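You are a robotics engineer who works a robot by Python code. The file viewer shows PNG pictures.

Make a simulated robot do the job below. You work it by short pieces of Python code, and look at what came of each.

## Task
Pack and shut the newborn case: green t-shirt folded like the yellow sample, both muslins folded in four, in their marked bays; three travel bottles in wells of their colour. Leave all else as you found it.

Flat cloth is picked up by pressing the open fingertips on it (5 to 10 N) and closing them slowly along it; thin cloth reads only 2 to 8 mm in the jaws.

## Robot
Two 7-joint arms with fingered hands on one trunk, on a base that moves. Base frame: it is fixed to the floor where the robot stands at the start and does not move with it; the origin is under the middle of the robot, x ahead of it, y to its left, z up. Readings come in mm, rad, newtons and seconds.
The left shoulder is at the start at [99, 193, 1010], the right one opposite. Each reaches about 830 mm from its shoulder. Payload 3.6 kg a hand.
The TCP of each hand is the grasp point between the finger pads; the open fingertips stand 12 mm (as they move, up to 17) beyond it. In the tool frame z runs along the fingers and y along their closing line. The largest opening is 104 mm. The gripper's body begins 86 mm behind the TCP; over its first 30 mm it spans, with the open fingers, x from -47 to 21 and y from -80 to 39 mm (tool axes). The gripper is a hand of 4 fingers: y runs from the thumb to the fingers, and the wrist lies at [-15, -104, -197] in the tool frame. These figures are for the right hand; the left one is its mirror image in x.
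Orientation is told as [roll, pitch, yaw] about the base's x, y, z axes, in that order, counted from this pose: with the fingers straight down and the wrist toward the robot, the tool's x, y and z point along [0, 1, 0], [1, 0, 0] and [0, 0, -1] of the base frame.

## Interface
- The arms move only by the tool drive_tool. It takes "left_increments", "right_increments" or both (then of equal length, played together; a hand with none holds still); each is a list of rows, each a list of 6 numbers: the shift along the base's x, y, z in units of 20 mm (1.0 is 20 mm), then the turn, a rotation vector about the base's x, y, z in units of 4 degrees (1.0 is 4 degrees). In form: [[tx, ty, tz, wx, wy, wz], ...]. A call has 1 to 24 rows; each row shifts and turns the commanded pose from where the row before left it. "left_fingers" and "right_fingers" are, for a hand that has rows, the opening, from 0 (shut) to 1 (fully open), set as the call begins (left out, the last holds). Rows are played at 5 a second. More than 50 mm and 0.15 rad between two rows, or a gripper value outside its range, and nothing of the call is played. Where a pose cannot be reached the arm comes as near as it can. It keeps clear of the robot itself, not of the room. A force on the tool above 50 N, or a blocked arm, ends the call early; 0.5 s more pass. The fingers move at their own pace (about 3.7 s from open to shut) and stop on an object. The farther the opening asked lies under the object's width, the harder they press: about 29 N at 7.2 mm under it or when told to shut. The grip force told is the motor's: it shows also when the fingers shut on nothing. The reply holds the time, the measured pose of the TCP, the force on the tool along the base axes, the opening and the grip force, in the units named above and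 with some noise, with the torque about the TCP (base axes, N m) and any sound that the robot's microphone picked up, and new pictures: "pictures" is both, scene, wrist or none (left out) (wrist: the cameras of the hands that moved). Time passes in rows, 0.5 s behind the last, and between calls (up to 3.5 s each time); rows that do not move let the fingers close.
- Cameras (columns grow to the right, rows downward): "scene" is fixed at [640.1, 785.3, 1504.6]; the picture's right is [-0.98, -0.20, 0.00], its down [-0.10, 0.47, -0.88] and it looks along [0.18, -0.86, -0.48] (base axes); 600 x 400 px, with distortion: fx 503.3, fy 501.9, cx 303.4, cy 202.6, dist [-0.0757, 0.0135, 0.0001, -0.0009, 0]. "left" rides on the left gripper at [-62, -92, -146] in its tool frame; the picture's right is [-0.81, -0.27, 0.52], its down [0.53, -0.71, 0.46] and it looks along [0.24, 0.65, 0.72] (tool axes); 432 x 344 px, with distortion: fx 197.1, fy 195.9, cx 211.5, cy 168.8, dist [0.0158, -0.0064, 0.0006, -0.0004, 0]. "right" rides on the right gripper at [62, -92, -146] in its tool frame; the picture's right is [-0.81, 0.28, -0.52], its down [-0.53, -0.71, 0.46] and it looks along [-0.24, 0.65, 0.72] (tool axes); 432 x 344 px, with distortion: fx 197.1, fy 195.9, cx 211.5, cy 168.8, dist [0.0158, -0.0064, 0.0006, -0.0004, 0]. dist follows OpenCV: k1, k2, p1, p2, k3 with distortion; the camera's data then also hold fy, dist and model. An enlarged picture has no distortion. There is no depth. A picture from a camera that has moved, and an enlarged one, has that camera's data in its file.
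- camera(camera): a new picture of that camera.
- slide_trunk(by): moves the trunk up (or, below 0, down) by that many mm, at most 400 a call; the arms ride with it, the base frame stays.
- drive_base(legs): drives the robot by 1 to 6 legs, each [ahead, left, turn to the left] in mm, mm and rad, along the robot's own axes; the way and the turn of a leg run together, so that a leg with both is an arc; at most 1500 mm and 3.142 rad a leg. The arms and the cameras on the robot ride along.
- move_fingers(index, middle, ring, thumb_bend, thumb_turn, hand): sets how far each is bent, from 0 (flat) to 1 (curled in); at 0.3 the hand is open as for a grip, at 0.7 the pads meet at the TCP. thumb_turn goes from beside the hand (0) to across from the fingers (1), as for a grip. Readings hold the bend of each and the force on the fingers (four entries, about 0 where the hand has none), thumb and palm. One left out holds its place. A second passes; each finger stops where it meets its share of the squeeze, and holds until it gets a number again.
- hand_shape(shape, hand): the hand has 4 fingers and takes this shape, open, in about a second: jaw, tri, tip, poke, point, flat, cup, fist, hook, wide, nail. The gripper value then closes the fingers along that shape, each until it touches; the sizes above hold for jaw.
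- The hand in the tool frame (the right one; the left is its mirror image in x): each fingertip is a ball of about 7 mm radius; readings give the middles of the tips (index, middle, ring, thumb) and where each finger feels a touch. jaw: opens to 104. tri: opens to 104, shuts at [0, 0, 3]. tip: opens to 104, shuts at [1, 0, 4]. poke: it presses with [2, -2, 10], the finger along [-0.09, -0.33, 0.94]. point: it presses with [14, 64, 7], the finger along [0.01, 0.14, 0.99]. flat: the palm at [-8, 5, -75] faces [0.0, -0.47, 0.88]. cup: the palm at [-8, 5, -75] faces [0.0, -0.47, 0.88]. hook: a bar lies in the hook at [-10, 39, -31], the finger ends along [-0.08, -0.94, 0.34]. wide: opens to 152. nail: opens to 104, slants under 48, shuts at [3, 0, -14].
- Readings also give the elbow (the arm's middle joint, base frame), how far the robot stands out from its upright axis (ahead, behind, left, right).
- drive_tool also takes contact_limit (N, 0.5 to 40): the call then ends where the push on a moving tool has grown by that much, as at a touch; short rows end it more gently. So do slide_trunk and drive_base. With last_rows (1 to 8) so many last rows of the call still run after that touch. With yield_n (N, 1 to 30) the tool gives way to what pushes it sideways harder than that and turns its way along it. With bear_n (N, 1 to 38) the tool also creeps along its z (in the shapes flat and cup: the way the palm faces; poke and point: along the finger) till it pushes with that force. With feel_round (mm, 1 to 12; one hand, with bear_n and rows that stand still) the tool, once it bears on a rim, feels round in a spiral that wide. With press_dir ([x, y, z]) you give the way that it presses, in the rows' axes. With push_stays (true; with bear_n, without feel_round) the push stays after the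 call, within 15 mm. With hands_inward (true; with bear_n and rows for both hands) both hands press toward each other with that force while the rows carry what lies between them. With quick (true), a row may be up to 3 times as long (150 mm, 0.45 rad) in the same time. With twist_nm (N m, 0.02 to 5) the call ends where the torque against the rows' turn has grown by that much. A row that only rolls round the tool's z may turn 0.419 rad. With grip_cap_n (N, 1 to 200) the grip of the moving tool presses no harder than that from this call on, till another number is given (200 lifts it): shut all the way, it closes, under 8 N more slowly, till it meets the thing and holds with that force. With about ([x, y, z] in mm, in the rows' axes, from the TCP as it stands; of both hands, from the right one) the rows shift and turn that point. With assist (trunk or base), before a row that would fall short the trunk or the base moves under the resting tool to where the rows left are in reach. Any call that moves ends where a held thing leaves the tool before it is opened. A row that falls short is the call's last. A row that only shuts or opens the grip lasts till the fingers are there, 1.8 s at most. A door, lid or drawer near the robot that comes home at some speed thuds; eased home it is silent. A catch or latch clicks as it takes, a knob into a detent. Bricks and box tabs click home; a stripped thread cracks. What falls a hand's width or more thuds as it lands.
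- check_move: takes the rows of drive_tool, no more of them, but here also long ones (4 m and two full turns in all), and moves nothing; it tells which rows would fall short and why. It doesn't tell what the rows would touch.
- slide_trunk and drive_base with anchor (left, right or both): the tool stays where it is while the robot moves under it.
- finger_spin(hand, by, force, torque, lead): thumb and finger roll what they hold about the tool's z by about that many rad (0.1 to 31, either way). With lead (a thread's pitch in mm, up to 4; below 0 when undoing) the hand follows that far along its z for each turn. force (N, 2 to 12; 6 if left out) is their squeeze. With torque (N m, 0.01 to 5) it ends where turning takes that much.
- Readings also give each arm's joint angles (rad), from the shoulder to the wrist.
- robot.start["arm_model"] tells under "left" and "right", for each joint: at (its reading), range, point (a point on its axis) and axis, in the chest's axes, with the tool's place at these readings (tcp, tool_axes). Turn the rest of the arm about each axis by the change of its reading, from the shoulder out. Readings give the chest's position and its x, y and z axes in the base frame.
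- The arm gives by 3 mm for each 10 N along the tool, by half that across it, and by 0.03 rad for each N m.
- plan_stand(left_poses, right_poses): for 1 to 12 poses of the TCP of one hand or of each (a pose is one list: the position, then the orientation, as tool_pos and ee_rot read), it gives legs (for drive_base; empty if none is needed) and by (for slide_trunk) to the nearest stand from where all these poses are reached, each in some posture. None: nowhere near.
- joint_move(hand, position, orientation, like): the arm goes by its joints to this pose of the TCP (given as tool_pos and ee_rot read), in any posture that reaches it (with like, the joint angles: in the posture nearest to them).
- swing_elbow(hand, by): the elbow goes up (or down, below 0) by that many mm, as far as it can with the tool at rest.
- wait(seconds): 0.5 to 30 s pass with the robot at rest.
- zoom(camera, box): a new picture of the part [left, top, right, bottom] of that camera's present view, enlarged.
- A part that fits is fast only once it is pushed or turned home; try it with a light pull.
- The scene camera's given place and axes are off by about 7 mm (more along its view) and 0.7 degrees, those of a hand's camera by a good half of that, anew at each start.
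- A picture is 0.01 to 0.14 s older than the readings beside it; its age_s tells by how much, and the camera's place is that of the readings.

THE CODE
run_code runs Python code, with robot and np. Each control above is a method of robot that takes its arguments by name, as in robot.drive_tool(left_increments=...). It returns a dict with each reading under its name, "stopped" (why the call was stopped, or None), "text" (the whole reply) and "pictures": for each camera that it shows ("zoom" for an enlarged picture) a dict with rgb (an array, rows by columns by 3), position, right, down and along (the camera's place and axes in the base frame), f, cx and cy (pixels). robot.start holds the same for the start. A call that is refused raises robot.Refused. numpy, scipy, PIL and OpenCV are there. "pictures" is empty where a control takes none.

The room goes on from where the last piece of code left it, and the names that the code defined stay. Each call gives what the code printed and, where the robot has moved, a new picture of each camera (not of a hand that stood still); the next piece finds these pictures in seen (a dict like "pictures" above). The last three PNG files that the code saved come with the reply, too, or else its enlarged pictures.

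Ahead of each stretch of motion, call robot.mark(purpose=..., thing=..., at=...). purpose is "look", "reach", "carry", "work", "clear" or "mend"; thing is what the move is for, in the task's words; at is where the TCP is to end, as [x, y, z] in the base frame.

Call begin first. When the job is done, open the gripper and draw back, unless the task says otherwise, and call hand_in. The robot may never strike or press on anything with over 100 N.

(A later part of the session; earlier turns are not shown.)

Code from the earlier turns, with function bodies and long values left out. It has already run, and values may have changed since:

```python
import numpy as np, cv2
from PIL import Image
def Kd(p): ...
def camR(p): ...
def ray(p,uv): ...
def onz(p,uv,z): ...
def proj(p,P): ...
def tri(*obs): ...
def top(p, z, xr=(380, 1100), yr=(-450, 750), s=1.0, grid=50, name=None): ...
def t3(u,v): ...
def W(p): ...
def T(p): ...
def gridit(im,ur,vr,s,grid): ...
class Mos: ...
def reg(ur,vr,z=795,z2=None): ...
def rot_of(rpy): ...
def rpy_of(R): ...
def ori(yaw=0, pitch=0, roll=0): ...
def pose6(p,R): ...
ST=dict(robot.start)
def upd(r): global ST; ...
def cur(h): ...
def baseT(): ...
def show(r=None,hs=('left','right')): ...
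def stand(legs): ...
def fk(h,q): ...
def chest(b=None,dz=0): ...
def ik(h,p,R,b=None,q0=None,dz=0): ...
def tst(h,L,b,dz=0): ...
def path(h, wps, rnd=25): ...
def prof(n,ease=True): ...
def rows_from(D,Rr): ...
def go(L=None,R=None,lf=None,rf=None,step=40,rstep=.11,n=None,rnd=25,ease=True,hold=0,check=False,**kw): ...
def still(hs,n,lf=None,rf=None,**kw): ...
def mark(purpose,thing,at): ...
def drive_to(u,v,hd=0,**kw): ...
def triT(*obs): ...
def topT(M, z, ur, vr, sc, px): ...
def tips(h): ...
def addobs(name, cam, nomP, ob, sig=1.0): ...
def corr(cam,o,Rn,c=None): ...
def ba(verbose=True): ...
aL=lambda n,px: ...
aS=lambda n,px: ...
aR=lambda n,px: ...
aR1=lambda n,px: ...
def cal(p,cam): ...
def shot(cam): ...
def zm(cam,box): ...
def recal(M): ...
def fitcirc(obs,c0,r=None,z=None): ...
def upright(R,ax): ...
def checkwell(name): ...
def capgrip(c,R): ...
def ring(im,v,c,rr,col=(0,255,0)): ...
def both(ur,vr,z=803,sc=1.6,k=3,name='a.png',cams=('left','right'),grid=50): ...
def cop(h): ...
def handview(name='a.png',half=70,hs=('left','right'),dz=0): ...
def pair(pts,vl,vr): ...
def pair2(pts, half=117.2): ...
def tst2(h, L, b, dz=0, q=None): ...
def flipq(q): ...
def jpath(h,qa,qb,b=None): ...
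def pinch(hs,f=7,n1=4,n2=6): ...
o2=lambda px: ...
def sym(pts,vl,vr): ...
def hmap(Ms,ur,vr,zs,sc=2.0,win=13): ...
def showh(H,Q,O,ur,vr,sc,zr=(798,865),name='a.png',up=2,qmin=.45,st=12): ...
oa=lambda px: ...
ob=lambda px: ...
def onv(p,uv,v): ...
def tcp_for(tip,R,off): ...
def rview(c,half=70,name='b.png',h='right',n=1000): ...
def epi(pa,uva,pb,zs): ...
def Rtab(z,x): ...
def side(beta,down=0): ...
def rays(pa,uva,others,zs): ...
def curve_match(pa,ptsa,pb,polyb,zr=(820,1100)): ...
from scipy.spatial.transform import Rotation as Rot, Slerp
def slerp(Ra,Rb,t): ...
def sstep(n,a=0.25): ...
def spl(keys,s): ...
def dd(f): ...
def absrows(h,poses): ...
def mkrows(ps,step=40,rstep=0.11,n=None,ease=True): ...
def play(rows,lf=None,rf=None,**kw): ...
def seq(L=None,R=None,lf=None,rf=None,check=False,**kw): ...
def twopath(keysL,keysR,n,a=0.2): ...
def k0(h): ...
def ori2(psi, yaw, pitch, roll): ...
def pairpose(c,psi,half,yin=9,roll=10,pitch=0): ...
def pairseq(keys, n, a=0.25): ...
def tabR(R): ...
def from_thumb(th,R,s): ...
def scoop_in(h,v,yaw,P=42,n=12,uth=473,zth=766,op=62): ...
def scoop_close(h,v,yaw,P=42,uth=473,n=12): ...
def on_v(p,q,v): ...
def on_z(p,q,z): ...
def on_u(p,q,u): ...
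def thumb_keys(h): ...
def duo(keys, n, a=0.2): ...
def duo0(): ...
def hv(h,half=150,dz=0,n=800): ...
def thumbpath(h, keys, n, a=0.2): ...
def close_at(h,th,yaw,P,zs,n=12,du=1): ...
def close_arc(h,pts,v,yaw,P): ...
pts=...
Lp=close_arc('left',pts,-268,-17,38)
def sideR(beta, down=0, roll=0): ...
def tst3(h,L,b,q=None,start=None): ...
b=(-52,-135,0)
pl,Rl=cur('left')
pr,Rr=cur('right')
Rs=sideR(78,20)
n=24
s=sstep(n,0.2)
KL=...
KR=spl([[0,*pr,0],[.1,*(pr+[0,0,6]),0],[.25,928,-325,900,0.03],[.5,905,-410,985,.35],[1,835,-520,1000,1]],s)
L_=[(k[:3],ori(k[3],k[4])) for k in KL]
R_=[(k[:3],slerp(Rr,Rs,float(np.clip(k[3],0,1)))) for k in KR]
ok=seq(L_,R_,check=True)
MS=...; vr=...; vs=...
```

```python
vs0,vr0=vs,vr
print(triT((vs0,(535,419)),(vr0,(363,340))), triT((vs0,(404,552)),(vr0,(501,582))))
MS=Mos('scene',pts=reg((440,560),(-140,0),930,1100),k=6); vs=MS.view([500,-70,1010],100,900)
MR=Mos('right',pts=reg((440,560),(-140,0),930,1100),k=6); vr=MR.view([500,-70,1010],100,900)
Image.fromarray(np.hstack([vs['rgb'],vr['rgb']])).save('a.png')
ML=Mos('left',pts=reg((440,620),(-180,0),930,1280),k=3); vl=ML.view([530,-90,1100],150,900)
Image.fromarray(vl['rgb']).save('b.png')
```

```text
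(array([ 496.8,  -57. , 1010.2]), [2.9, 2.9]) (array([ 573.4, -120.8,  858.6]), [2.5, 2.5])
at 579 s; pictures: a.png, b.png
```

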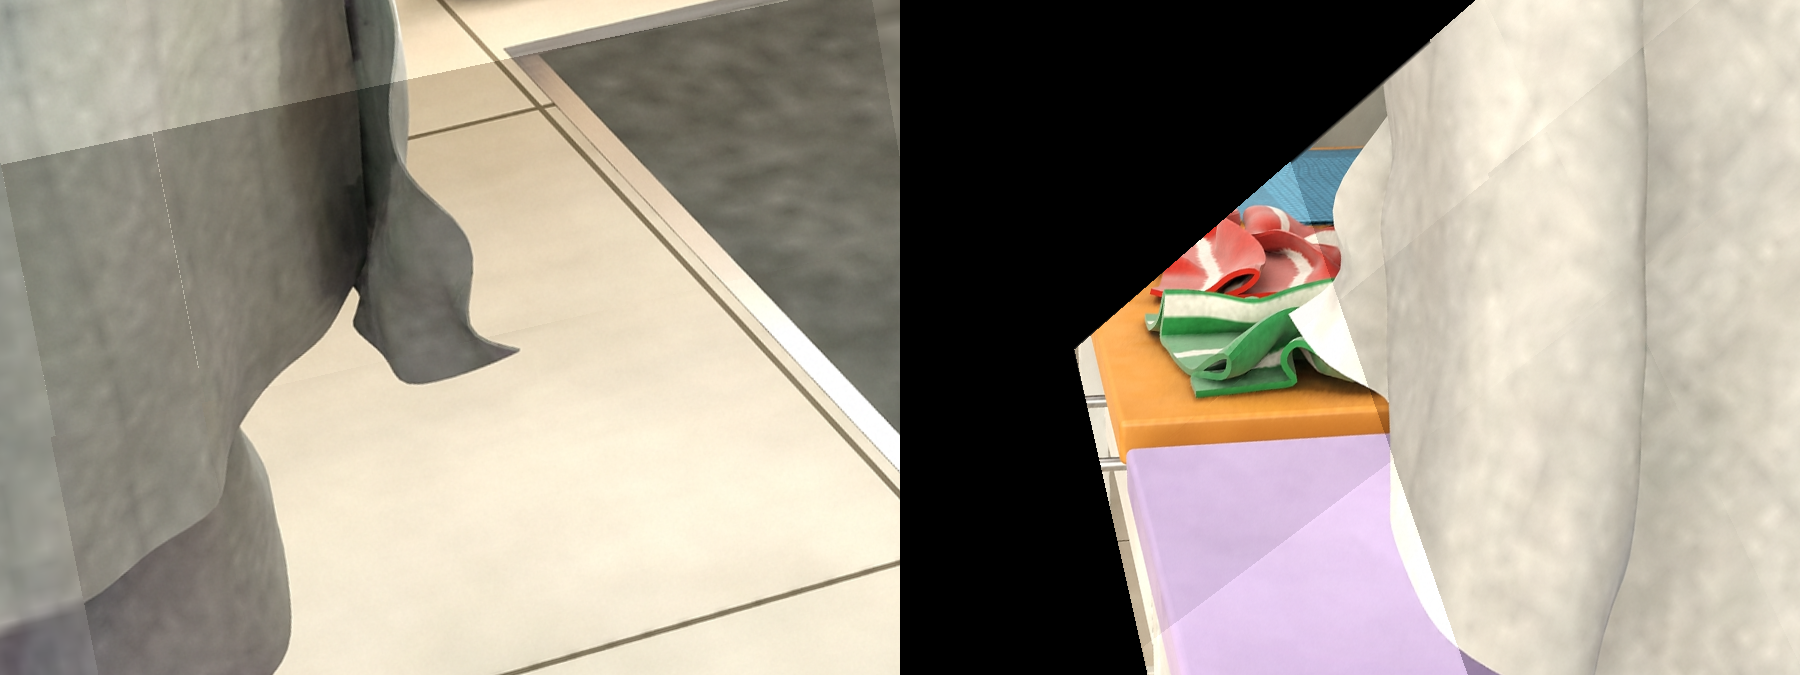

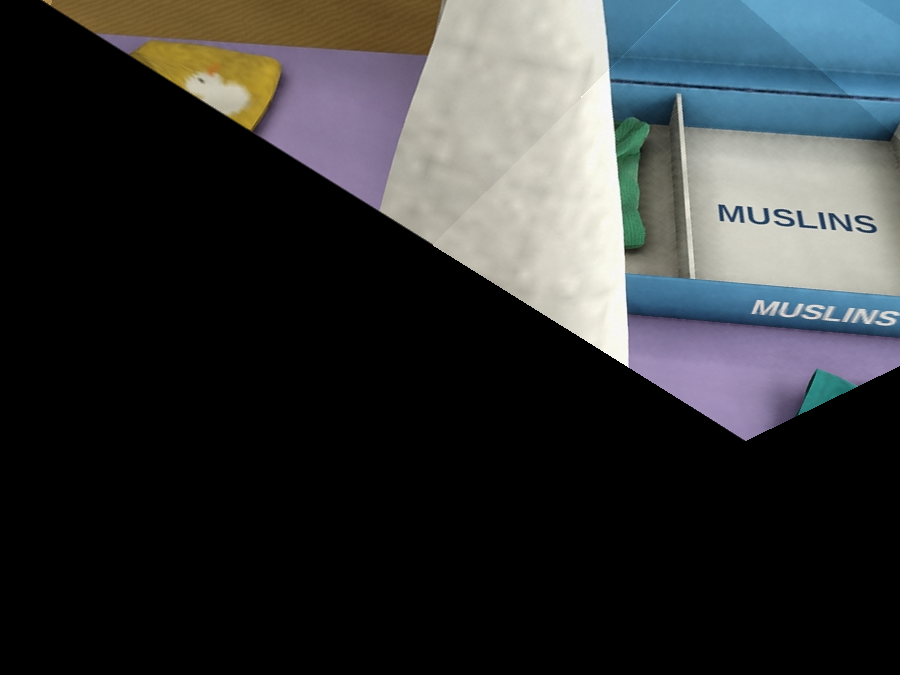

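```python
print(triT((vs,(519,350)),(vr,(389,315))))
print('hem'); curve_match(vs,[(405,160),(440,200),(468,240),(471,280),(470,320),(490,342)],vr,[(488,120),(455,160),(434,210),(441,250),(438,280),(415,300),(389,315)],(950,1150))
print('long'); curve_match(vs,[(490,365),(450,378),(410,383),(380,352),(355,322)],vr,[(389,315),(405,342),(425,362),(460,381),(488,398)],(930,1100))
print(T(vr['position']))
```

```text
(array([ 489.1,  -56.1, 1012.2]), [0.5, 0.5])
hem
(405, 160) [ 509.9  -71.6 1057.6] 9.1
(440, 200) [ 506.5  -61.  1052.6] 0.5
(468, 240) [ 497.3  -66.4 1036.9] 0.3
(471, 280) [ 499.5  -60.3 1030.7] 0.2
(470, 320) [ 519.1  -18.9 1050.4] 0.2
(490, 342) [ 497.4  -54.8 1017.3] 0.3
long
(490, 365) [ 493.6  -62.7 1005.3] 1.0
(450, 378) [ 500.9  -68.  1000.6] 1.0
(410, 383) [507.6 -75.  996.9] 0.5
(380, 352) [510.1 -85.9 999.3] 22.5
(355, 322) [ 511.3  -97.  1001.1] 41.5
[ 423.24099686 -446.02616829 1108.29604809]
at 579 s; pictures: none, as the robot has not moved
```

```python
b=tuple(baseT())
for A in [(560,-60,1260),(600,-100,1260),(620,-40,1250),(600,20,1260)]:
  for yw in (40,55,70):
    d=np.radians(yw+17.3); off=np.array([[np.cos(d),-np.sin(d)],[np.sin(d),np.cos(d)]])@np.array([-49,41.])
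    B=np.array([A[0]+off[0],A[1]+off[1],A[2]-277]); be=-48+yw+17+15
    q=None
    for t in (.33,.66,1): q,e,el,m=ik('left',cur('left')[0]+(np.array(A)-cur('left')[0])*t,ori(-17+(yw+17)*t,45),b,q)
    q2=None
    for t in (.33,.66,1): q2,e2,el2,m2=ik('right',cur('right')[0]+(B-cur('right')[0])*t,sideR(78+(be-78)*t,10),b,q2)
    print(A,yw,'L',e,m.min().round(2),m.argmin(),el,'| R',B.round(0),be,e2,m2.min().round(2),m2.argmin(),el2)
```

```text
(560, -60, 1260) 40 L 0.0 0.02 5 [ 285.   59. 1208.] | R [499. -79. 983.] 24 0.0 0.02 5 [ 296. -291.  824.]
(560, -60, 1260) 55 L 8.4 0.02 0 [ 273.  -20. 1208.] | R [506. -94. 983.] 39 0.0 0.25 5 [ 297. -366.  826.]
(560, -60, 1260) 70 L 14.1 0.02 1 [ 264.  -83. 1181.] | R [ 517. -107.  983.] 54 0.0 0.21 3 [ 281. -437.  834.]
(600, -100, 1260) 40 L 0.0 0.11 0 [ 288.   -9. 1193.] | R [ 539. -119.  983.] 24 0.0 0.07 5 [ 318. -353.  856.]
(600, -100, 1260) 55 L 14.5 0.02 1 [ 266.  -85. 1177.] | R [ 546. -134.  983.] 39 0.0 0.29 3 [ 290. -405.  828.]
(600, -100, 1260) 70 L 54.6 0.02 1 [ 274.  -85. 1167.] | R [ 557. -147.  983.] 54 0.0 0.3 3 [ 271. -475.  849.]
(620, -40, 1250) 40 L 0.0 0.17 0 [ 303.   48. 1183.] | R [559. -59. 973.] 24 0.0 0.15 5 [ 315. -296.  853.]
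(620, -40, 1250) 55 L 0.0 0.14 1 [ 287.  -49. 1175.] | R [566. -74. 973.] 39 0.0 0.45 5 [ 299. -349.  826.]
(620, -40, 1250) 70 L 36.1 0.02 1 [ 280.  -85. 1158.] | R [577. -87. 973.] 54 0.0 0.46 3 [ 291. -411.  834.]
(600, 20, 1260) 40 L 0.0 0.14 5 [ 297.  111. 1184.] | R [539.   1. 983.] 24 0.0 0.08 5 [ 316. -244.  876.]
(600, 20, 1260) 55 L 0.0 0.06 5 [ 298.   48. 1191.] | R [546. -14. 983.] 39 0.0 0.32 5 [ 320. -309.  860.]
(600, 20, 1260) 70 L 7.6 0.1 1 [ 283.  -62. 1171.] | R [557. -27. 983.] 54 0.0 0.5 3 [ 307. -359.  839.]
at 579 s; pictures: none, as the robot has not moved
```

```python
pl,Rl=cur('left'); pr,Rr=cur('right'); Rs=sideR(38,10)
s=sstep(18,0.3)
L_=[(pl+(np.array([615,-15,1258])-pl)*t,ori(-17.3+69.3*t,45)) for t in s]
KR=spl([[0,*pr],[.5,495,-240,995],[1,485,-104,992]],s)
R_=[(k,slerp(Rr,Rs,t)) for k,t in zip(KR,s)]
ok=seq(L_,R_,check=True)
if ok:
    mark('reach','white muslin, second corner',[560,-46,980])
    r=seq(L_,R_,rf=52)
    r=upd(robot.wait(seconds=1.0))
    MS=Mos('scene',pts=reg((500,620),(-100,30),900,1080),k=6); vs=MS.view([560,-40,985],100,900)
    MR=Mos('right',pts=reg((500,620),(-100,30),900,1080),k=4); vr=MR.view([560,-40,985],100,900)
    Image.fromarray(np.hstack([vs['rgb'],vr['rgb']])).save('a.png')
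```

```text
left 18 max step 8.7 max rot 0.09
right 18 max step 20.2 max rot 0.053
every row is in reach
left p [ 614.1  -14.1 1258.3] yaw/pitch/roll [51.8 44.9 -0. ] F [-0.2  0.3 -0.8] open 0.0 grip 29.0 ff [0.0, 0.0, 0.0, 0.1, 0.0, 0.0] elb [ 298.   14. 1186.]
right p [ 484.7 -103.7  992.1] yaw/pitch/roll [-52.    0.1  79.8] F [3.6 1.9 2.2] open 50.5 grip 0.0 ff [0.0, 0.0, 0.0, 0.1, 0.1, 0.0] elb [ 323. -393.  879.]
t 583.3 base [ -55.3 -135.3    0.4]
  > left joints allow a turn about the tool's z of: [1.745, -0.175]
  > right joints allow a turn about the tool's z of: [0.698, -3.316]
at 586 s; pictures: scene, right, left, a.png
```

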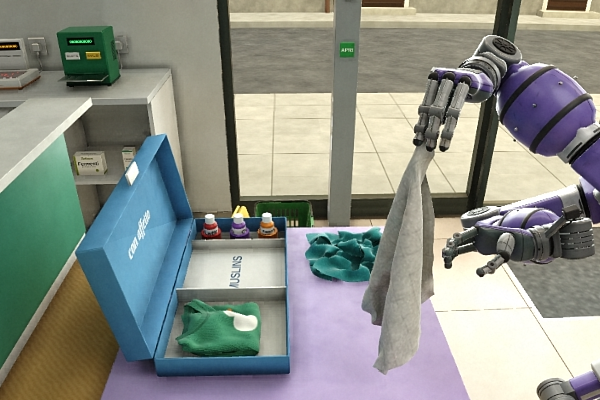

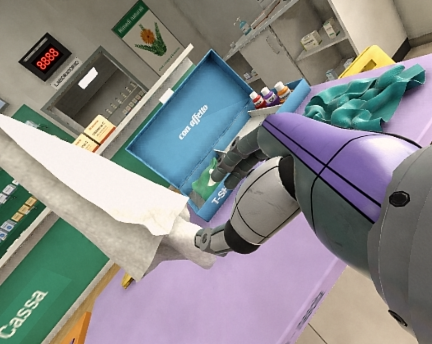

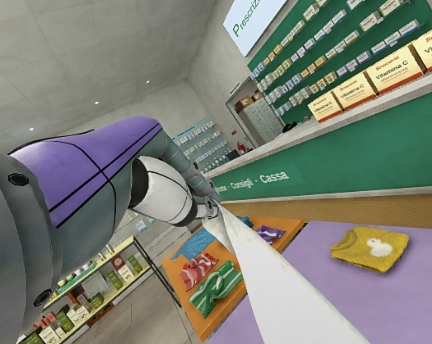

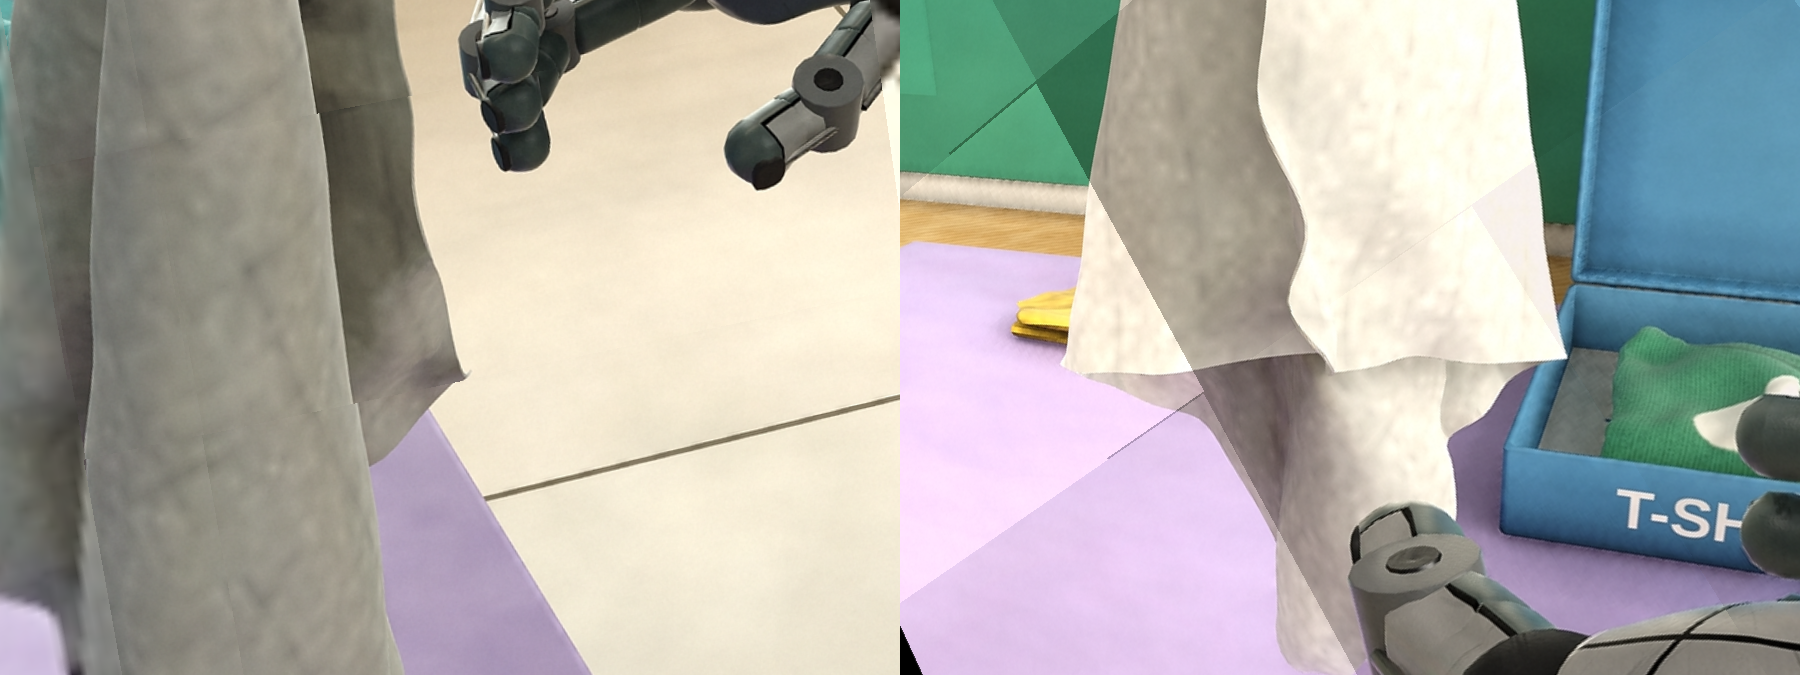

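```python
print(triT((vs,(468,375)),(vr,(436,371))))
print('hem'); curve_match(vr,[(360,90),(385,165),(405,230),(389,298),(410,335)],vs,[(392,0),(410,100),(415,200),(440,280),(452,330),(462,368),(470,374)],(950,1150))
print('long'); curve_match(vr,[(470,366),(520,357),(580,361),(665,358)],vs,[(468,376),(445,392),(425,415),(400,445),(370,466)],(900,1100))
```

```text
(array([557.6, -36.8, 976.9]), [0.9, 0.9])
hem
(360, 90) [ 576.   -14.1 1035.8] 0.6
(385, 165) [ 570.9  -21.6 1020.3] 1.0
(405, 230) [ 566.2  -27.7 1007. ] 0.8
(389, 298) [564.4 -24.3 991.3] 1.9
(410, 335) [561.  -30.3 984.1] 0.5
long
(470, 366) [565.1 -43.2 976.5] 34.6
(520, 357) [567.3 -54.4 979.1] 78.8
(580, 361) [568.1 -67.9 979.4] 120.1
(665, 358) [561.5 -87.3 985. ] 180.4
at 586 s; pictures: none, as the robot has not moved
```

```python
pl,Rl=cur('left'); pr,Rr=cur('right'); b=tuple(baseT())
for A,yw in [((612,0,1250),62),((612,10,1245),66),((605,20,1240),68)]:
    tst3('left',[(A,ori(yw,45))],b)
for be,dn in [(20,0),(15,0),(15,-10),(10,-10)]:
    print(be,dn); tst3('right',[((525,-30,975),sideR(be,dn)),((580,-15,975),sideR(be,dn))],b)
```

```text
l [ 612    0 1250] err 0.0 worst 0 q [ 2.81 -0.21 -1.54  0.42  0.37 -1.84  1.11] elb [ 292.  -35. 1175.] marg 0.16 0
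l [ 612   10 1245] err 2.0 worst 2.0 q [ 2.8  -0.31 -1.56  0.2   0.35 -1.77  1.09] elb [ 285.  -65. 1165.] marg 0.09 1
l [ 605   20 1240] err 0.0 worst 0 q [ 2.79 -0.21 -1.57  0.39  0.34 -1.89  1.13] elb [ 296.  -35. 1169.] marg 0.12 5
20 0
r [525 -30 975] err 0.0 worst 0 q [ 1.72 -0.08 -1.31  1.79 -0.63 -1.99  2.73] elb [ 319. -273.  868.] marg 0.02 5
r [580 -15 975] err 0.0 worst 0 q [ 1.76 -0.12 -1.26  1.56 -0.58 -1.81  2.8 ] elb [ 323. -260.  880.] marg 0.19 5
15 0
r [525 -30 975] err 0.0 worst 0 q [ 1.65 -0.16 -1.24  1.71 -0.77 -1.99  2.66] elb [ 304. -248.  851.] marg 0.02 5
r [580 -15 975] err 0.0 worst 0 q [ 1.69 -0.21 -1.18  1.47 -0.72 -1.82  2.74] elb [ 308. -234.  867.] marg 0.18 5
15 -10
r [525 -30 975] err 0.0 worst 0 q [ 1.7  -0.12 -1.37  1.66 -0.8  -1.99  2.88] elb [ 313. -261.  861.] marg 0.02 5
r [580 -15 975] err 0.0 worst 0 q [ 1.74 -0.18 -1.32  1.42 -0.75 -1.82  2.97] elb [ 316. -244.  875.] marg 0.03 6
10 -10
r [525 -30 975] err 0.0 worst 0 q [ 1.64 -0.19 -1.31  1.57 -0.92 -1.99  2.82] elb [ 300. -239.  849.] marg 0.02 5
r [580 -15 975] err 0.0 worst 0 q [ 1.69 -0.26 -1.24  1.32 -0.86 -1.83  2.93] elb [ 303. -220.  867.] marg 0.07 6
at 586 s; pictures: none, as the robot has not moved
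```

```python
Rs=sideR(25,0); s=sstep(7,0.3)
L_=[(pl+(np.array([616,-2,1250])-pl)*t,ori(51.8+10.2*t,45)) for t in s]
R_=[(pr+(np.array([522,-48,981])-pr)*t,slerp(Rr,Rs,t)) for t in s]
ok=seq(L_,R_,check=True)
if ok:
    r=seq(L_,R_,rf=40)
    MS=Mos('scene',pts=reg((500,620),(-100,30),900,1080),k=6); vs=MS.view([560,-35,980],70,900)
    MR=Mos('right',pts=reg((500,620),(-100,30),900,1080),k=4); vr=MR.view([560,-35,980],70,900)
    Image.fromarray(np.hstack([vs['rgb'],vr['rgb']])).save('a.png')
    print(tips('right').round(1))
```

```text
left 7 max step 2.9 max rot 0.034
right 7 max step 13.1 max rot 0.055
every row is in reach
left p [ 615.5   -2.1 1249.9] yaw/pitch/roll [62.  45.  -0.1] F [-0.4  0.2 -0.9] open 0.0 grip 29.4 ff [0.0, 0.0, 0.1, 0.0, 0.0, 0.0] elb [ 288.  -50. 1172.]
right p [521.  -48.2 980.5] yaw/pitch/roll [-64.8   0.1  90.1] F [4.9 1.9 3.3] open 39.1 grip 0.0 ff [0.0, 0.0, 0.0, 0.0, 0.0, 0.1] elb [ 297. -292.  827.]
t 587.8 base [ -55.3 -135.3    0.4]
  > left joints allow a turn about the tool's z of: [1.745, 0.0]
  > right joints allow a turn about the tool's z of: [1.222, -3.491]
[[536.1 -70.9 986.1]
 [535.3 -71.  970.8]
 [532.6 -73.8 953.3]
 [512.4 -21.8 979.9]]
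at 589 s; pictures: scene, right, left, a.png
```

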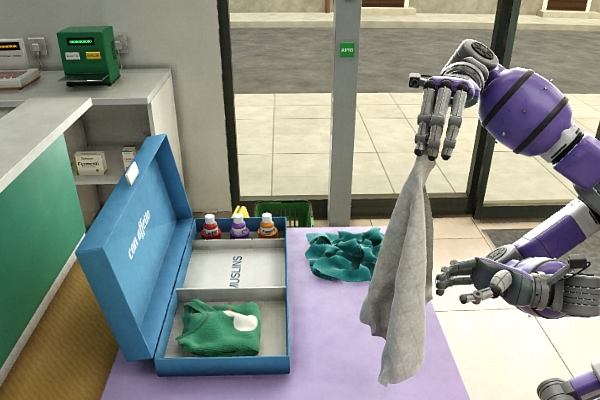

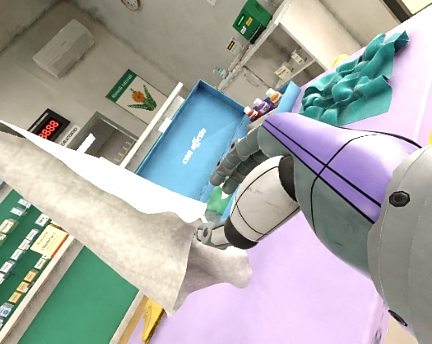

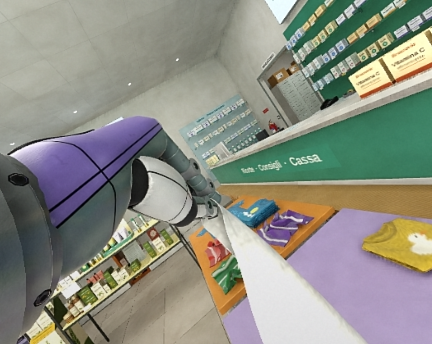

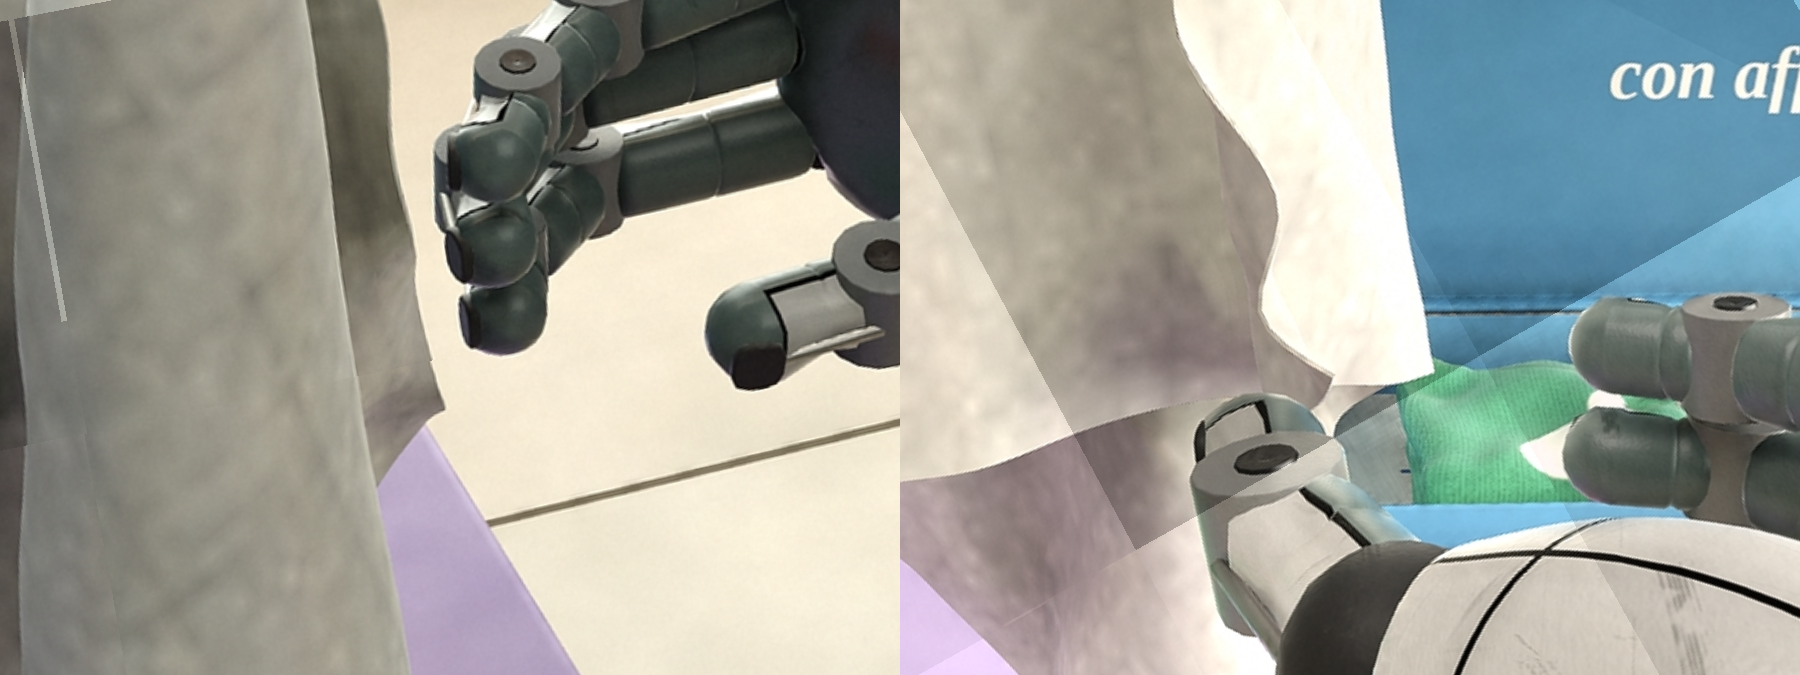

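```python
print(T(vr['position']).round(0))
print(triT((vs,(445,409)),(vr,(434,381))))
print('hem'); curve_match(vr,[(280,40),(320,108),(378,200),(362,290),(380,342)],vs,[(380,0),(388,100),(400,200),(416,275),(420,315),(435,375),(445,409)],(950,1150))
print('long'); 
for z in (970,965,960,955): print(z,on_z(vr,(485,384),z).round(0),on_z(vr,(533,374),z).round(0))
for z in (965,960,955,950): print(z,on_z(vs,(415,435),z).round(0),on_z(vs,(380,482),z).round(0))
```

```text
[ 352.  -24. 1044.]
(array([562.8, -31.6, 970.8]), [1.4, 1.4])
hem
(280, 40) [ 576.7   -9.2 1024.1] 3.4
(320, 108) [ 574.3  -15.2 1013.7] 2.1
(378, 200) [569.6 -24.1 999.9] 0.3
(362, 290) [568.4 -21.4 985.6] 2.7
(380, 342) [565.8 -24.1 977.6] 1.2
long
970 [567. -41. 970.] [571. -49. 970.]
965 [581. -42. 965.] [586. -51. 965.]
960 [596. -43. 960.] [601. -53. 960.]
955 [610. -44. 955.] [616. -54. 955.]
965 [567. -32. 965.] [576. -23. 965.]
960 [565. -38. 960.] [574. -29. 960.]
955 [563. -44. 955.] [572. -35. 955.]
950 [560. -50. 950.] [570. -40. 950.]
at 589 s; pictures: none, as the robot has not moved
```

```python
pr,Rr=cur('right')
K=spl([[0,*pr],[.6,560,-34,982],[1,582,-34,982]],sstep(7,0.3))
R_=[(k,Rs) for k in K]
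mark('reach','white muslin, second corner',[582,-34,982])
r=seq(R=R_,rf=37)
MS=Mos('scene',pts=reg((500,620),(-100,30),900,1080),k=6); vs=MS.view([575,-35,980],70,900)
Image.fromarray(np.hstack([vs['rgb'],hv('right',55,0,900)['rgb']])).save('a.png')
```

```text
right p [582.5 -33.6 982.3] yaw/pitch/roll [-65.2  -0.3  90.3] F [4.5 1.9 3.1] open 36.9 grip 0.1 ff [0.1, 0.0, 0.0, 0.1, 0.0, 0.1] elb [ 320. -290.  866.]
t 590.7 base [ -55.3 -135.3    0.4]
  > right joints allow a turn about the tool's z of: [1.222, -3.665]
at 591 s; pictures: scene, right, a.png
```

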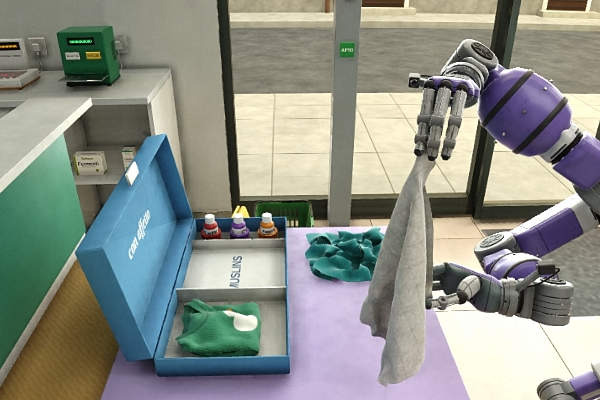

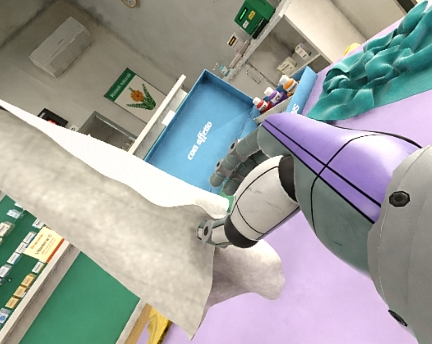

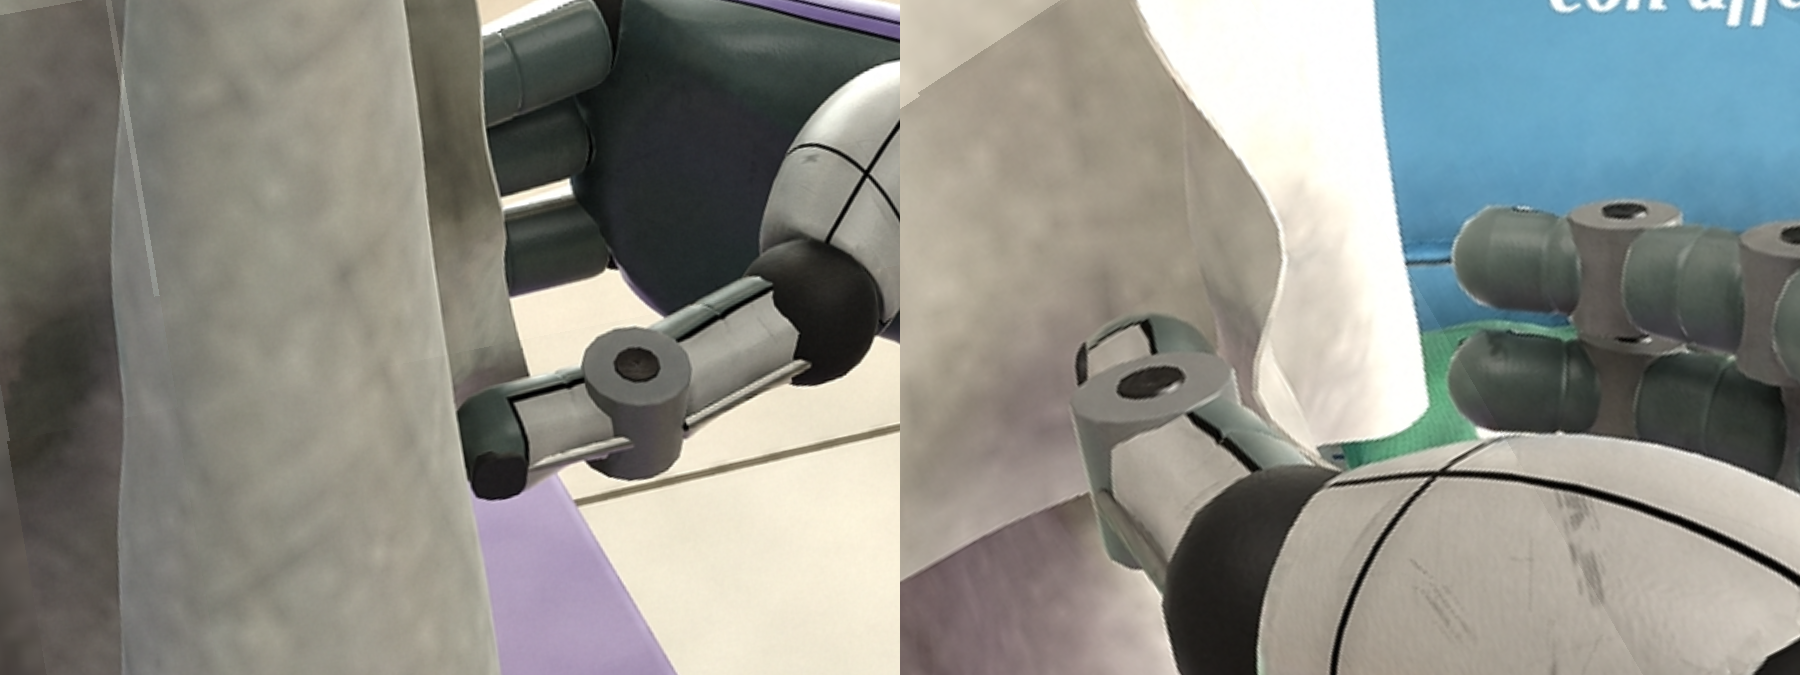

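```python
pr,Rr=cur('right')
R_=[(pr+np.array([-3,-3,0])*min(1,(i+1)/3),Rs) for i in range(11)]
r=seq(R=R_,rf=0)
MS=Mos('scene',pts=reg((500,620),(-100,30),900,1080),k=6); vs=MS.view([575,-35,980],70,900)
Image.fromarray(np.hstack([vs['rgb'],hv('right',55,0,900)['rgb']])).save('a.png')
```

```text
right p [580.4 -36.6 982.1] yaw/pitch/roll [-65.2  -0.1  89.6] F [4.9 2.4 3.2] open 0.0 grip 28.8 ff [0.0, 0.0, 0.0, 0.0, 0.1, 0.0] elb [ 320. -292.  866.]
t 593.3 base [ -55.3 -135.3    0.4]
  > right joints allow a turn about the tool's z of: [1.222, -3.665]
at 594 s; pictures: scene, right, a.png
```

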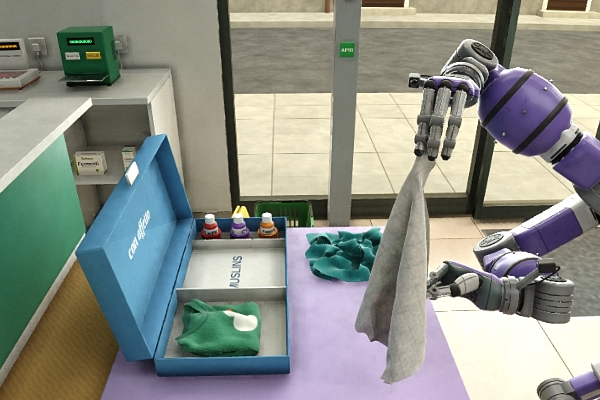

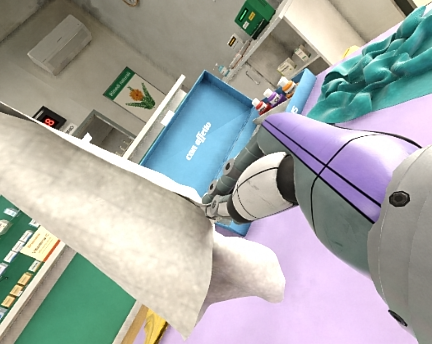

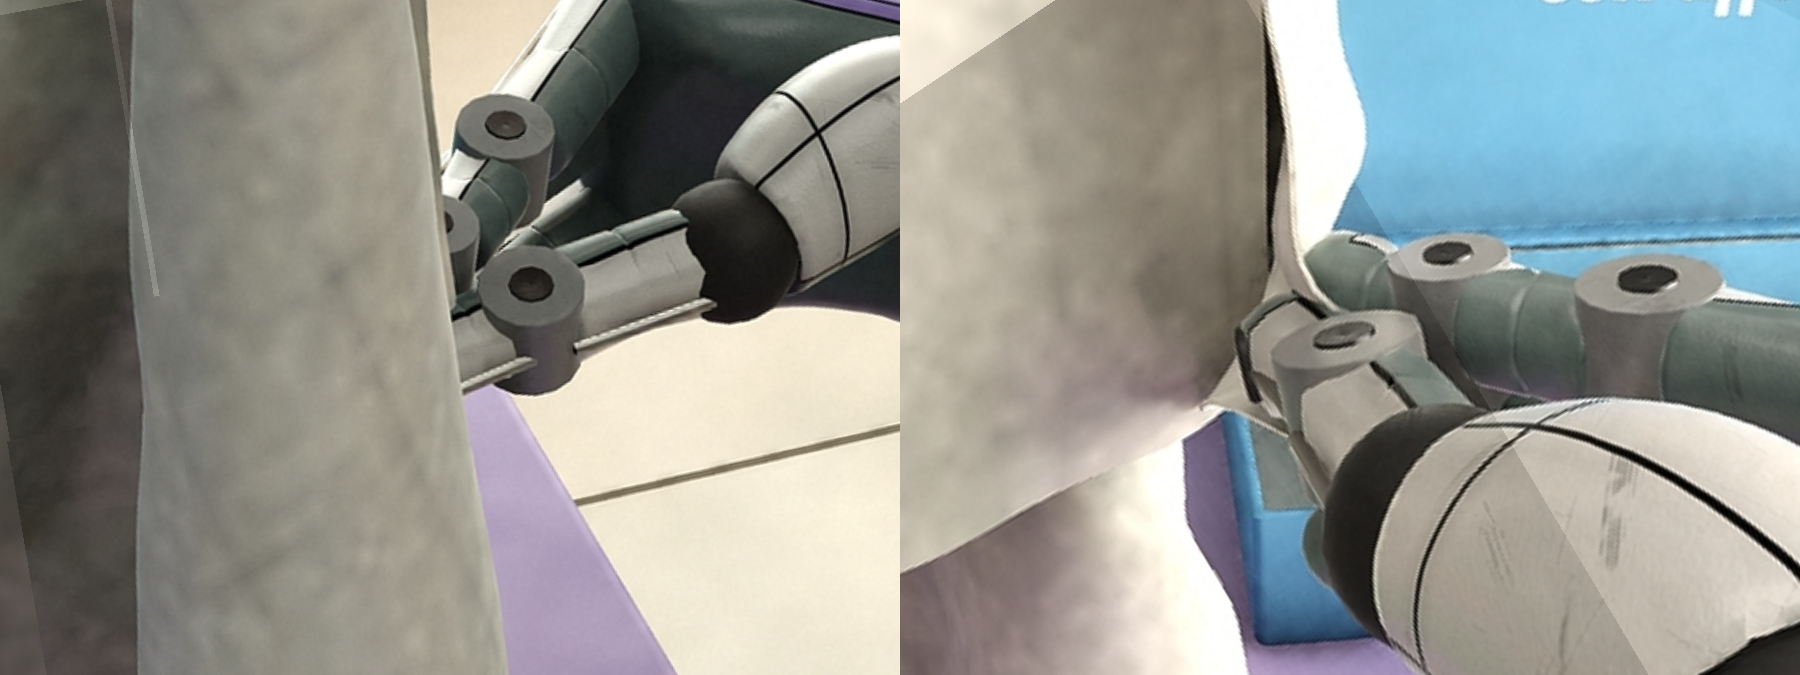

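```python
pl,Rl=cur('left'); pr,Rr=cur('right'); s=sstep(24,0.2)
c0=(pl+pr)/2; d0=pl-pr; D0=np.linalg.norm(d0); d1=np.array([0,1.,0]); print(D0)
RL1,RR1=ori(-17,10),ori(17,10)
L_=[];R_=[]
for t in s:
    a=np.arccos(d0@d1/D0); d=(np.sin((1-t)*a)*d0/D0+np.sin(t*a)*d1)/np.sin(a)
    D=D0+(268-D0)*t-14*np.sin(np.pi*t)
    c=c0+(np.array([455,-135,1135])-c0)*t+np.array([0,0,45*np.sin(np.pi*t)])
    L_.append((c+d*D/2,slerp(Rl,RL1,t))); R_.append((c-d*D/2,slerp(Rr,RR1,t)))
ok=seq(L_,R_,check=True)
if ok:
    mark('work','white muslin',[455,-135,1135])
    r=seq(L_,R_)
    handview('a.png',half=60)
    MS=Mos('scene',pts=reg((380,560),(-300,20),780,1160),k=3); vs=MS.view([455,-135,970],260,900); Image.fromarray(vs['rgb']).save('b.png')
```

```text
272.04663203208366
left 24 max step 16.5 max rot 0.075
right 24 max step 19.5 max rot 0.097
every row is in reach
left p [ 456.    -2.  1135.5] yaw/pitch/roll [-17.1  10.3  -0.2] F [-0.3  0.3 -0.3] open 0.0 grip 28.5 ff [0.0, 0.0, 0.1, 0.0, 0.0, 0.0] elb [ 270.  250. 1107.]
right p [ 454.  -268.8 1134.5] yaw/pitch/roll [17.2  9.8  0.2] F [0.7 0.7 0.5] open 0.0 grip 29.5 ff [0.0, 0.1, 0.1, 0.0, 0.0, 0.0] elb [ 274. -520. 1105.]
t 598.9 base [ -55.3 -135.3    0.4]
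  > left joints allow a turn about the tool's z of: [1.92, -0.873]
  > right joints allow a turn about the tool's z of: [0.873, -1.92]
at 600 s; pictures: scene, right, left, a.png, b.png
```

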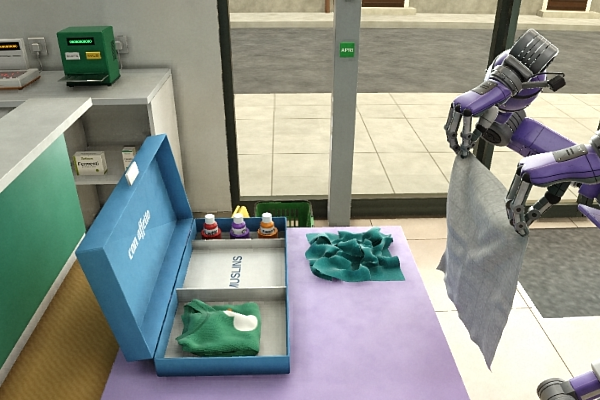

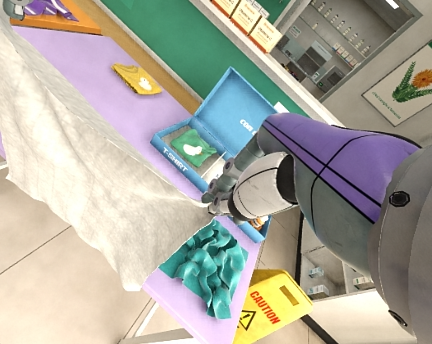

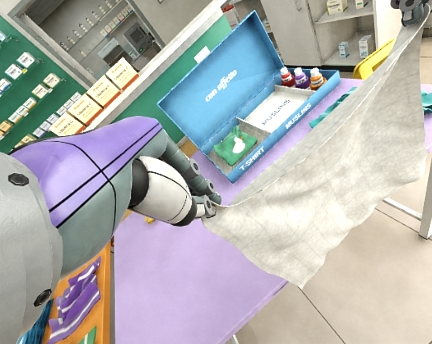

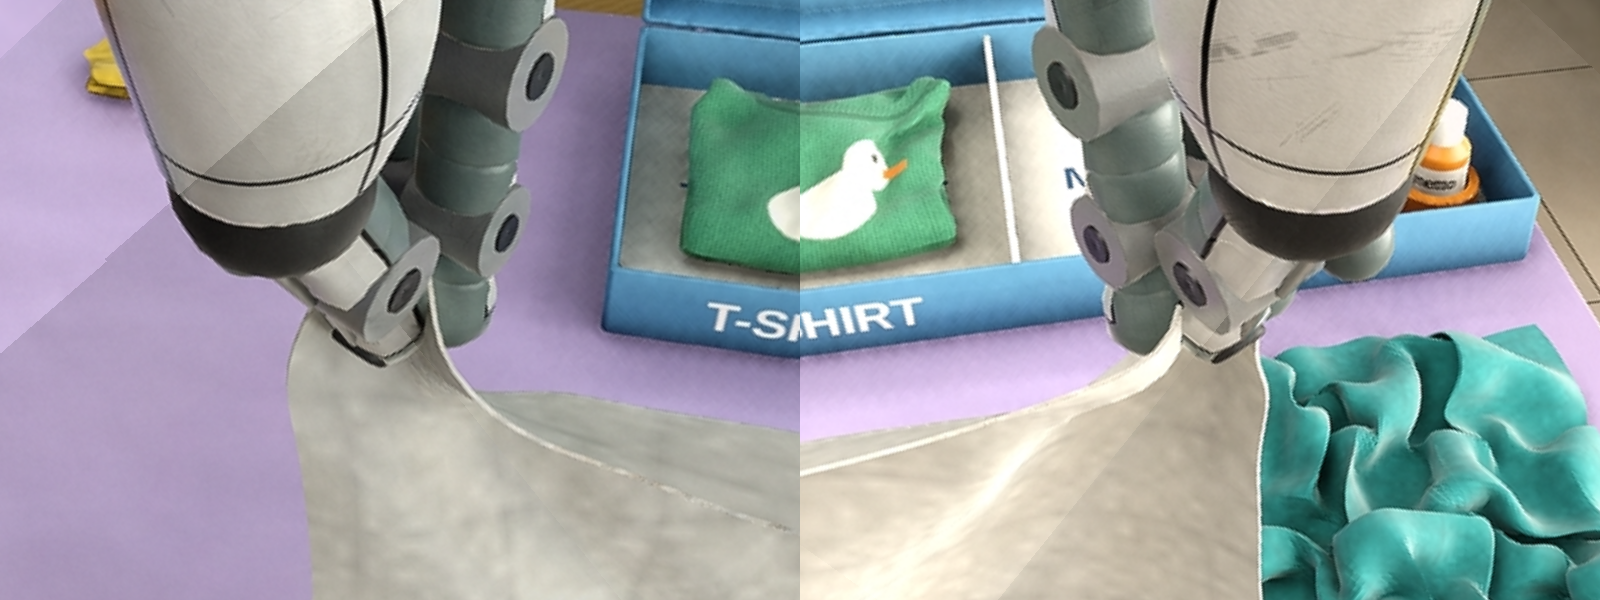

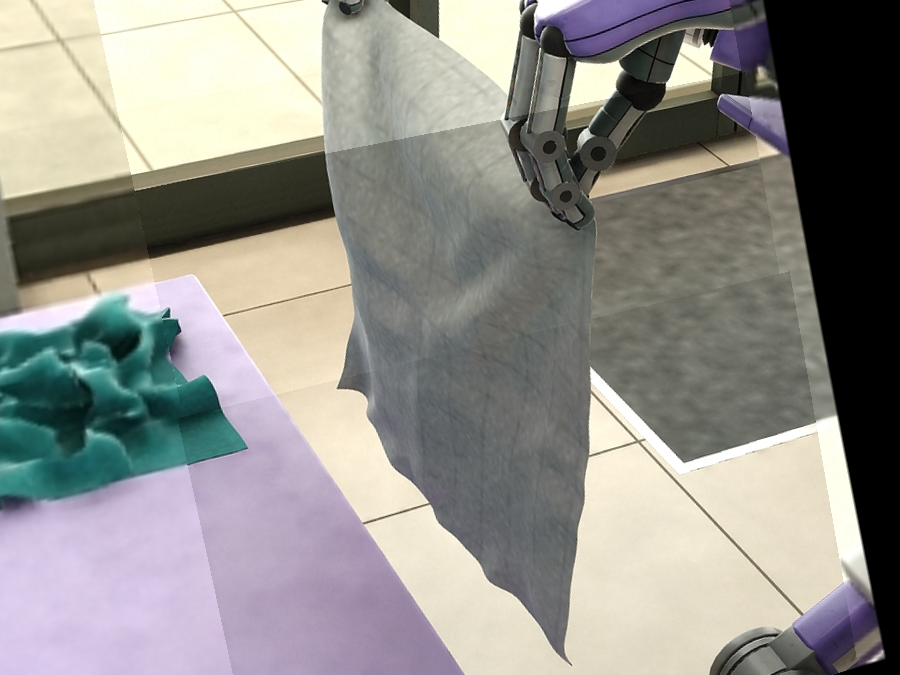

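```python
ML=Mos('left',pts=reg((400,520),(-300,30),800,900),k=3); vl=ML.view([455,-135,850],200,900)
MR=Mos('right',pts=reg((400,520),(-300,30),800,900),k=3); vr=MR.view([455,-135,850],200,900)
Image.fromarray(np.hstack([vl['rgb'],vr['rgb']])).save('a.png')
for v in (5,10,15): print(on_v(vs,(570,664),v).round(0))
for v in (-275,-285,-295): print(on_v(vs,(338,388),v).round(0))
```

```text
[448.   5. 831.]
[451.  10. 837.]
[454.  15. 842.]
[ 471. -275.  852.]
[ 468. -285.  845.]
[ 464. -295.  837.]
at 600 s; pictures: a.png
```

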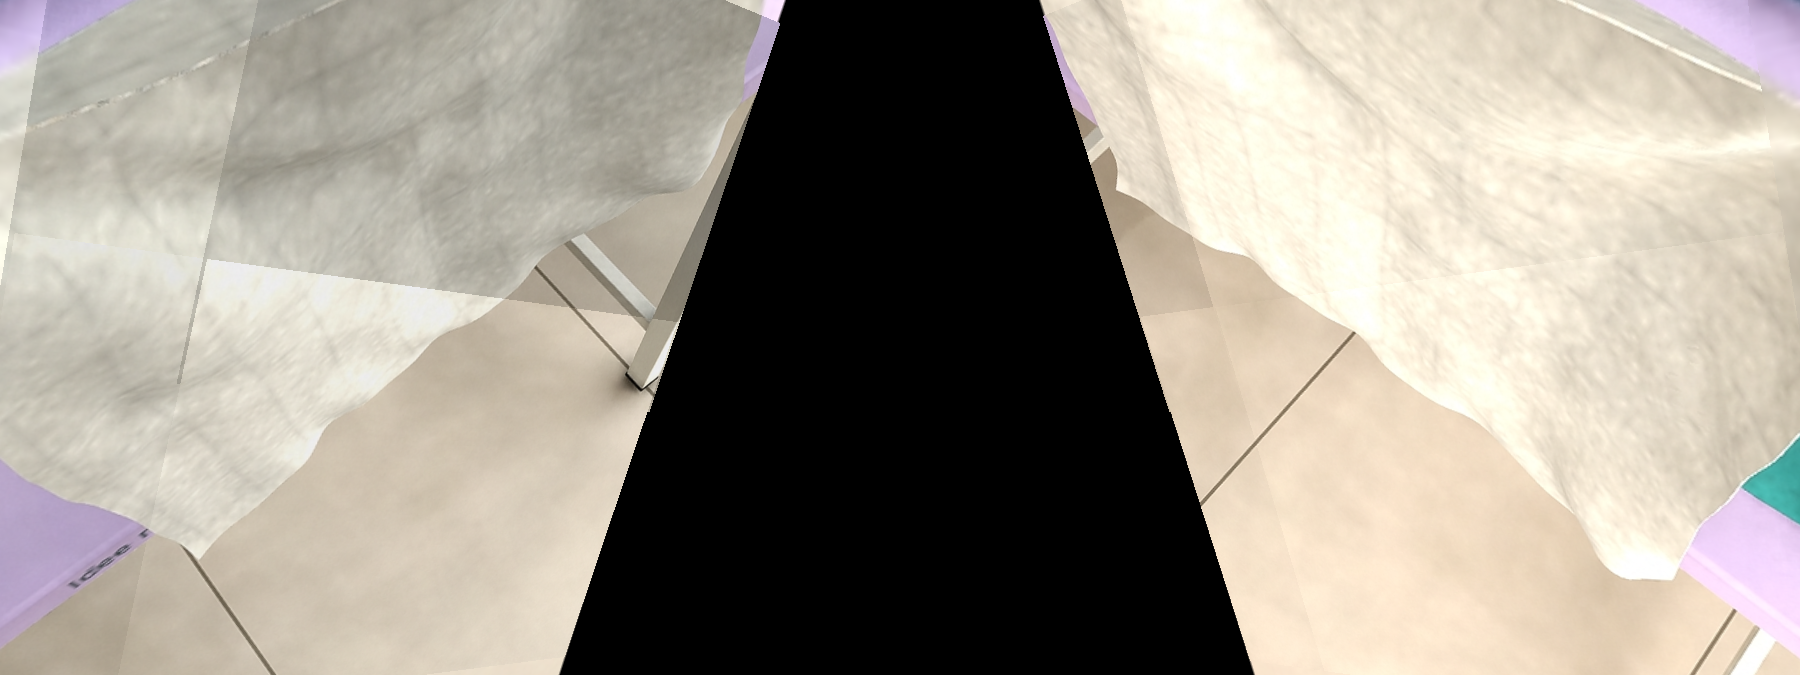

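```python
print(triT((vs,(570,664)),(vl,(201,557))),triT((vs,(338,388)),(vr,(772,579))))
k=duo0(); print(np.round(k,1))
keys=[k,
 [.2,450,-135,1060,0,274,-17,8,17,8,0],
 [.38,458,-135,1000,0,275,-17,8,17,8,0],
 [.55,520,-135,962,0,275,-17,10,17,10,0],
 [.78,622,-135,928,0,275,-17,13,17,13,0],
 [1,714,-135,905,0,275,-17,16,17,16,0]]
L_,R_=duo(keys,24)
ok=seq(L_,R_,check=True)
if ok:
    mark('work','white muslin',[714,-135,905])
    r=seq(L_,R_)
    MS=Mos('scene',pts=reg((430,730),(-310,30),760,910),k=3); vs=MS.view([560,-135,820],220,1000); Image.fromarray(vs['rgb']).save('b.png')
    Ms=both((430,700),(-320,50),z=801,sc=2.2,k=3,name='a.png')
```

```text
(array([448.6,   6.3, 832.7]), [0.1, 0.1]) (array([ 460.9, -304.7,  831.1]), [1.1, 1.1])
[ 0.000e+00  4.550e+02 -1.354e+02  1.135e+03 -4.000e-01  2.668e+02
 -1.670e+01  1.030e+01  1.770e+01  9.800e+00  1.000e+00]
left 24 max step 24.6 max rot 0.013
right 24 max step 24.6 max rot 0.013
every row is in reach
left p [713.6   2.1 904.8] yaw/pitch/roll [-17.   15.6   0. ] F [ 0.  -2.3  0. ] open 0.0 grip 29.1 ff [0.1, 0.1, 0.0, 0.0, 0.1, 0.0] elb [325. 191. 984.]
right p [ 714.5 -272.1  905.2] yaw/pitch/roll [17.  16.1 -0.4] F [0.9 2.7 0.9] open 0.0 grip 28.7 ff [0.1, 0.0, 0.0, 0.0, 0.0, 0.0] elb [ 326. -462.  982.]
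t 605.4 base [ -55.3 -135.3    0.4]
  > left joints allow a turn about the tool's z of: [0.873, -1.571]
  > right joints allow a turn about the tool's z of: [1.571, -0.873]
at 605 s; pictures: scene, right, left, b.png, a.png
```

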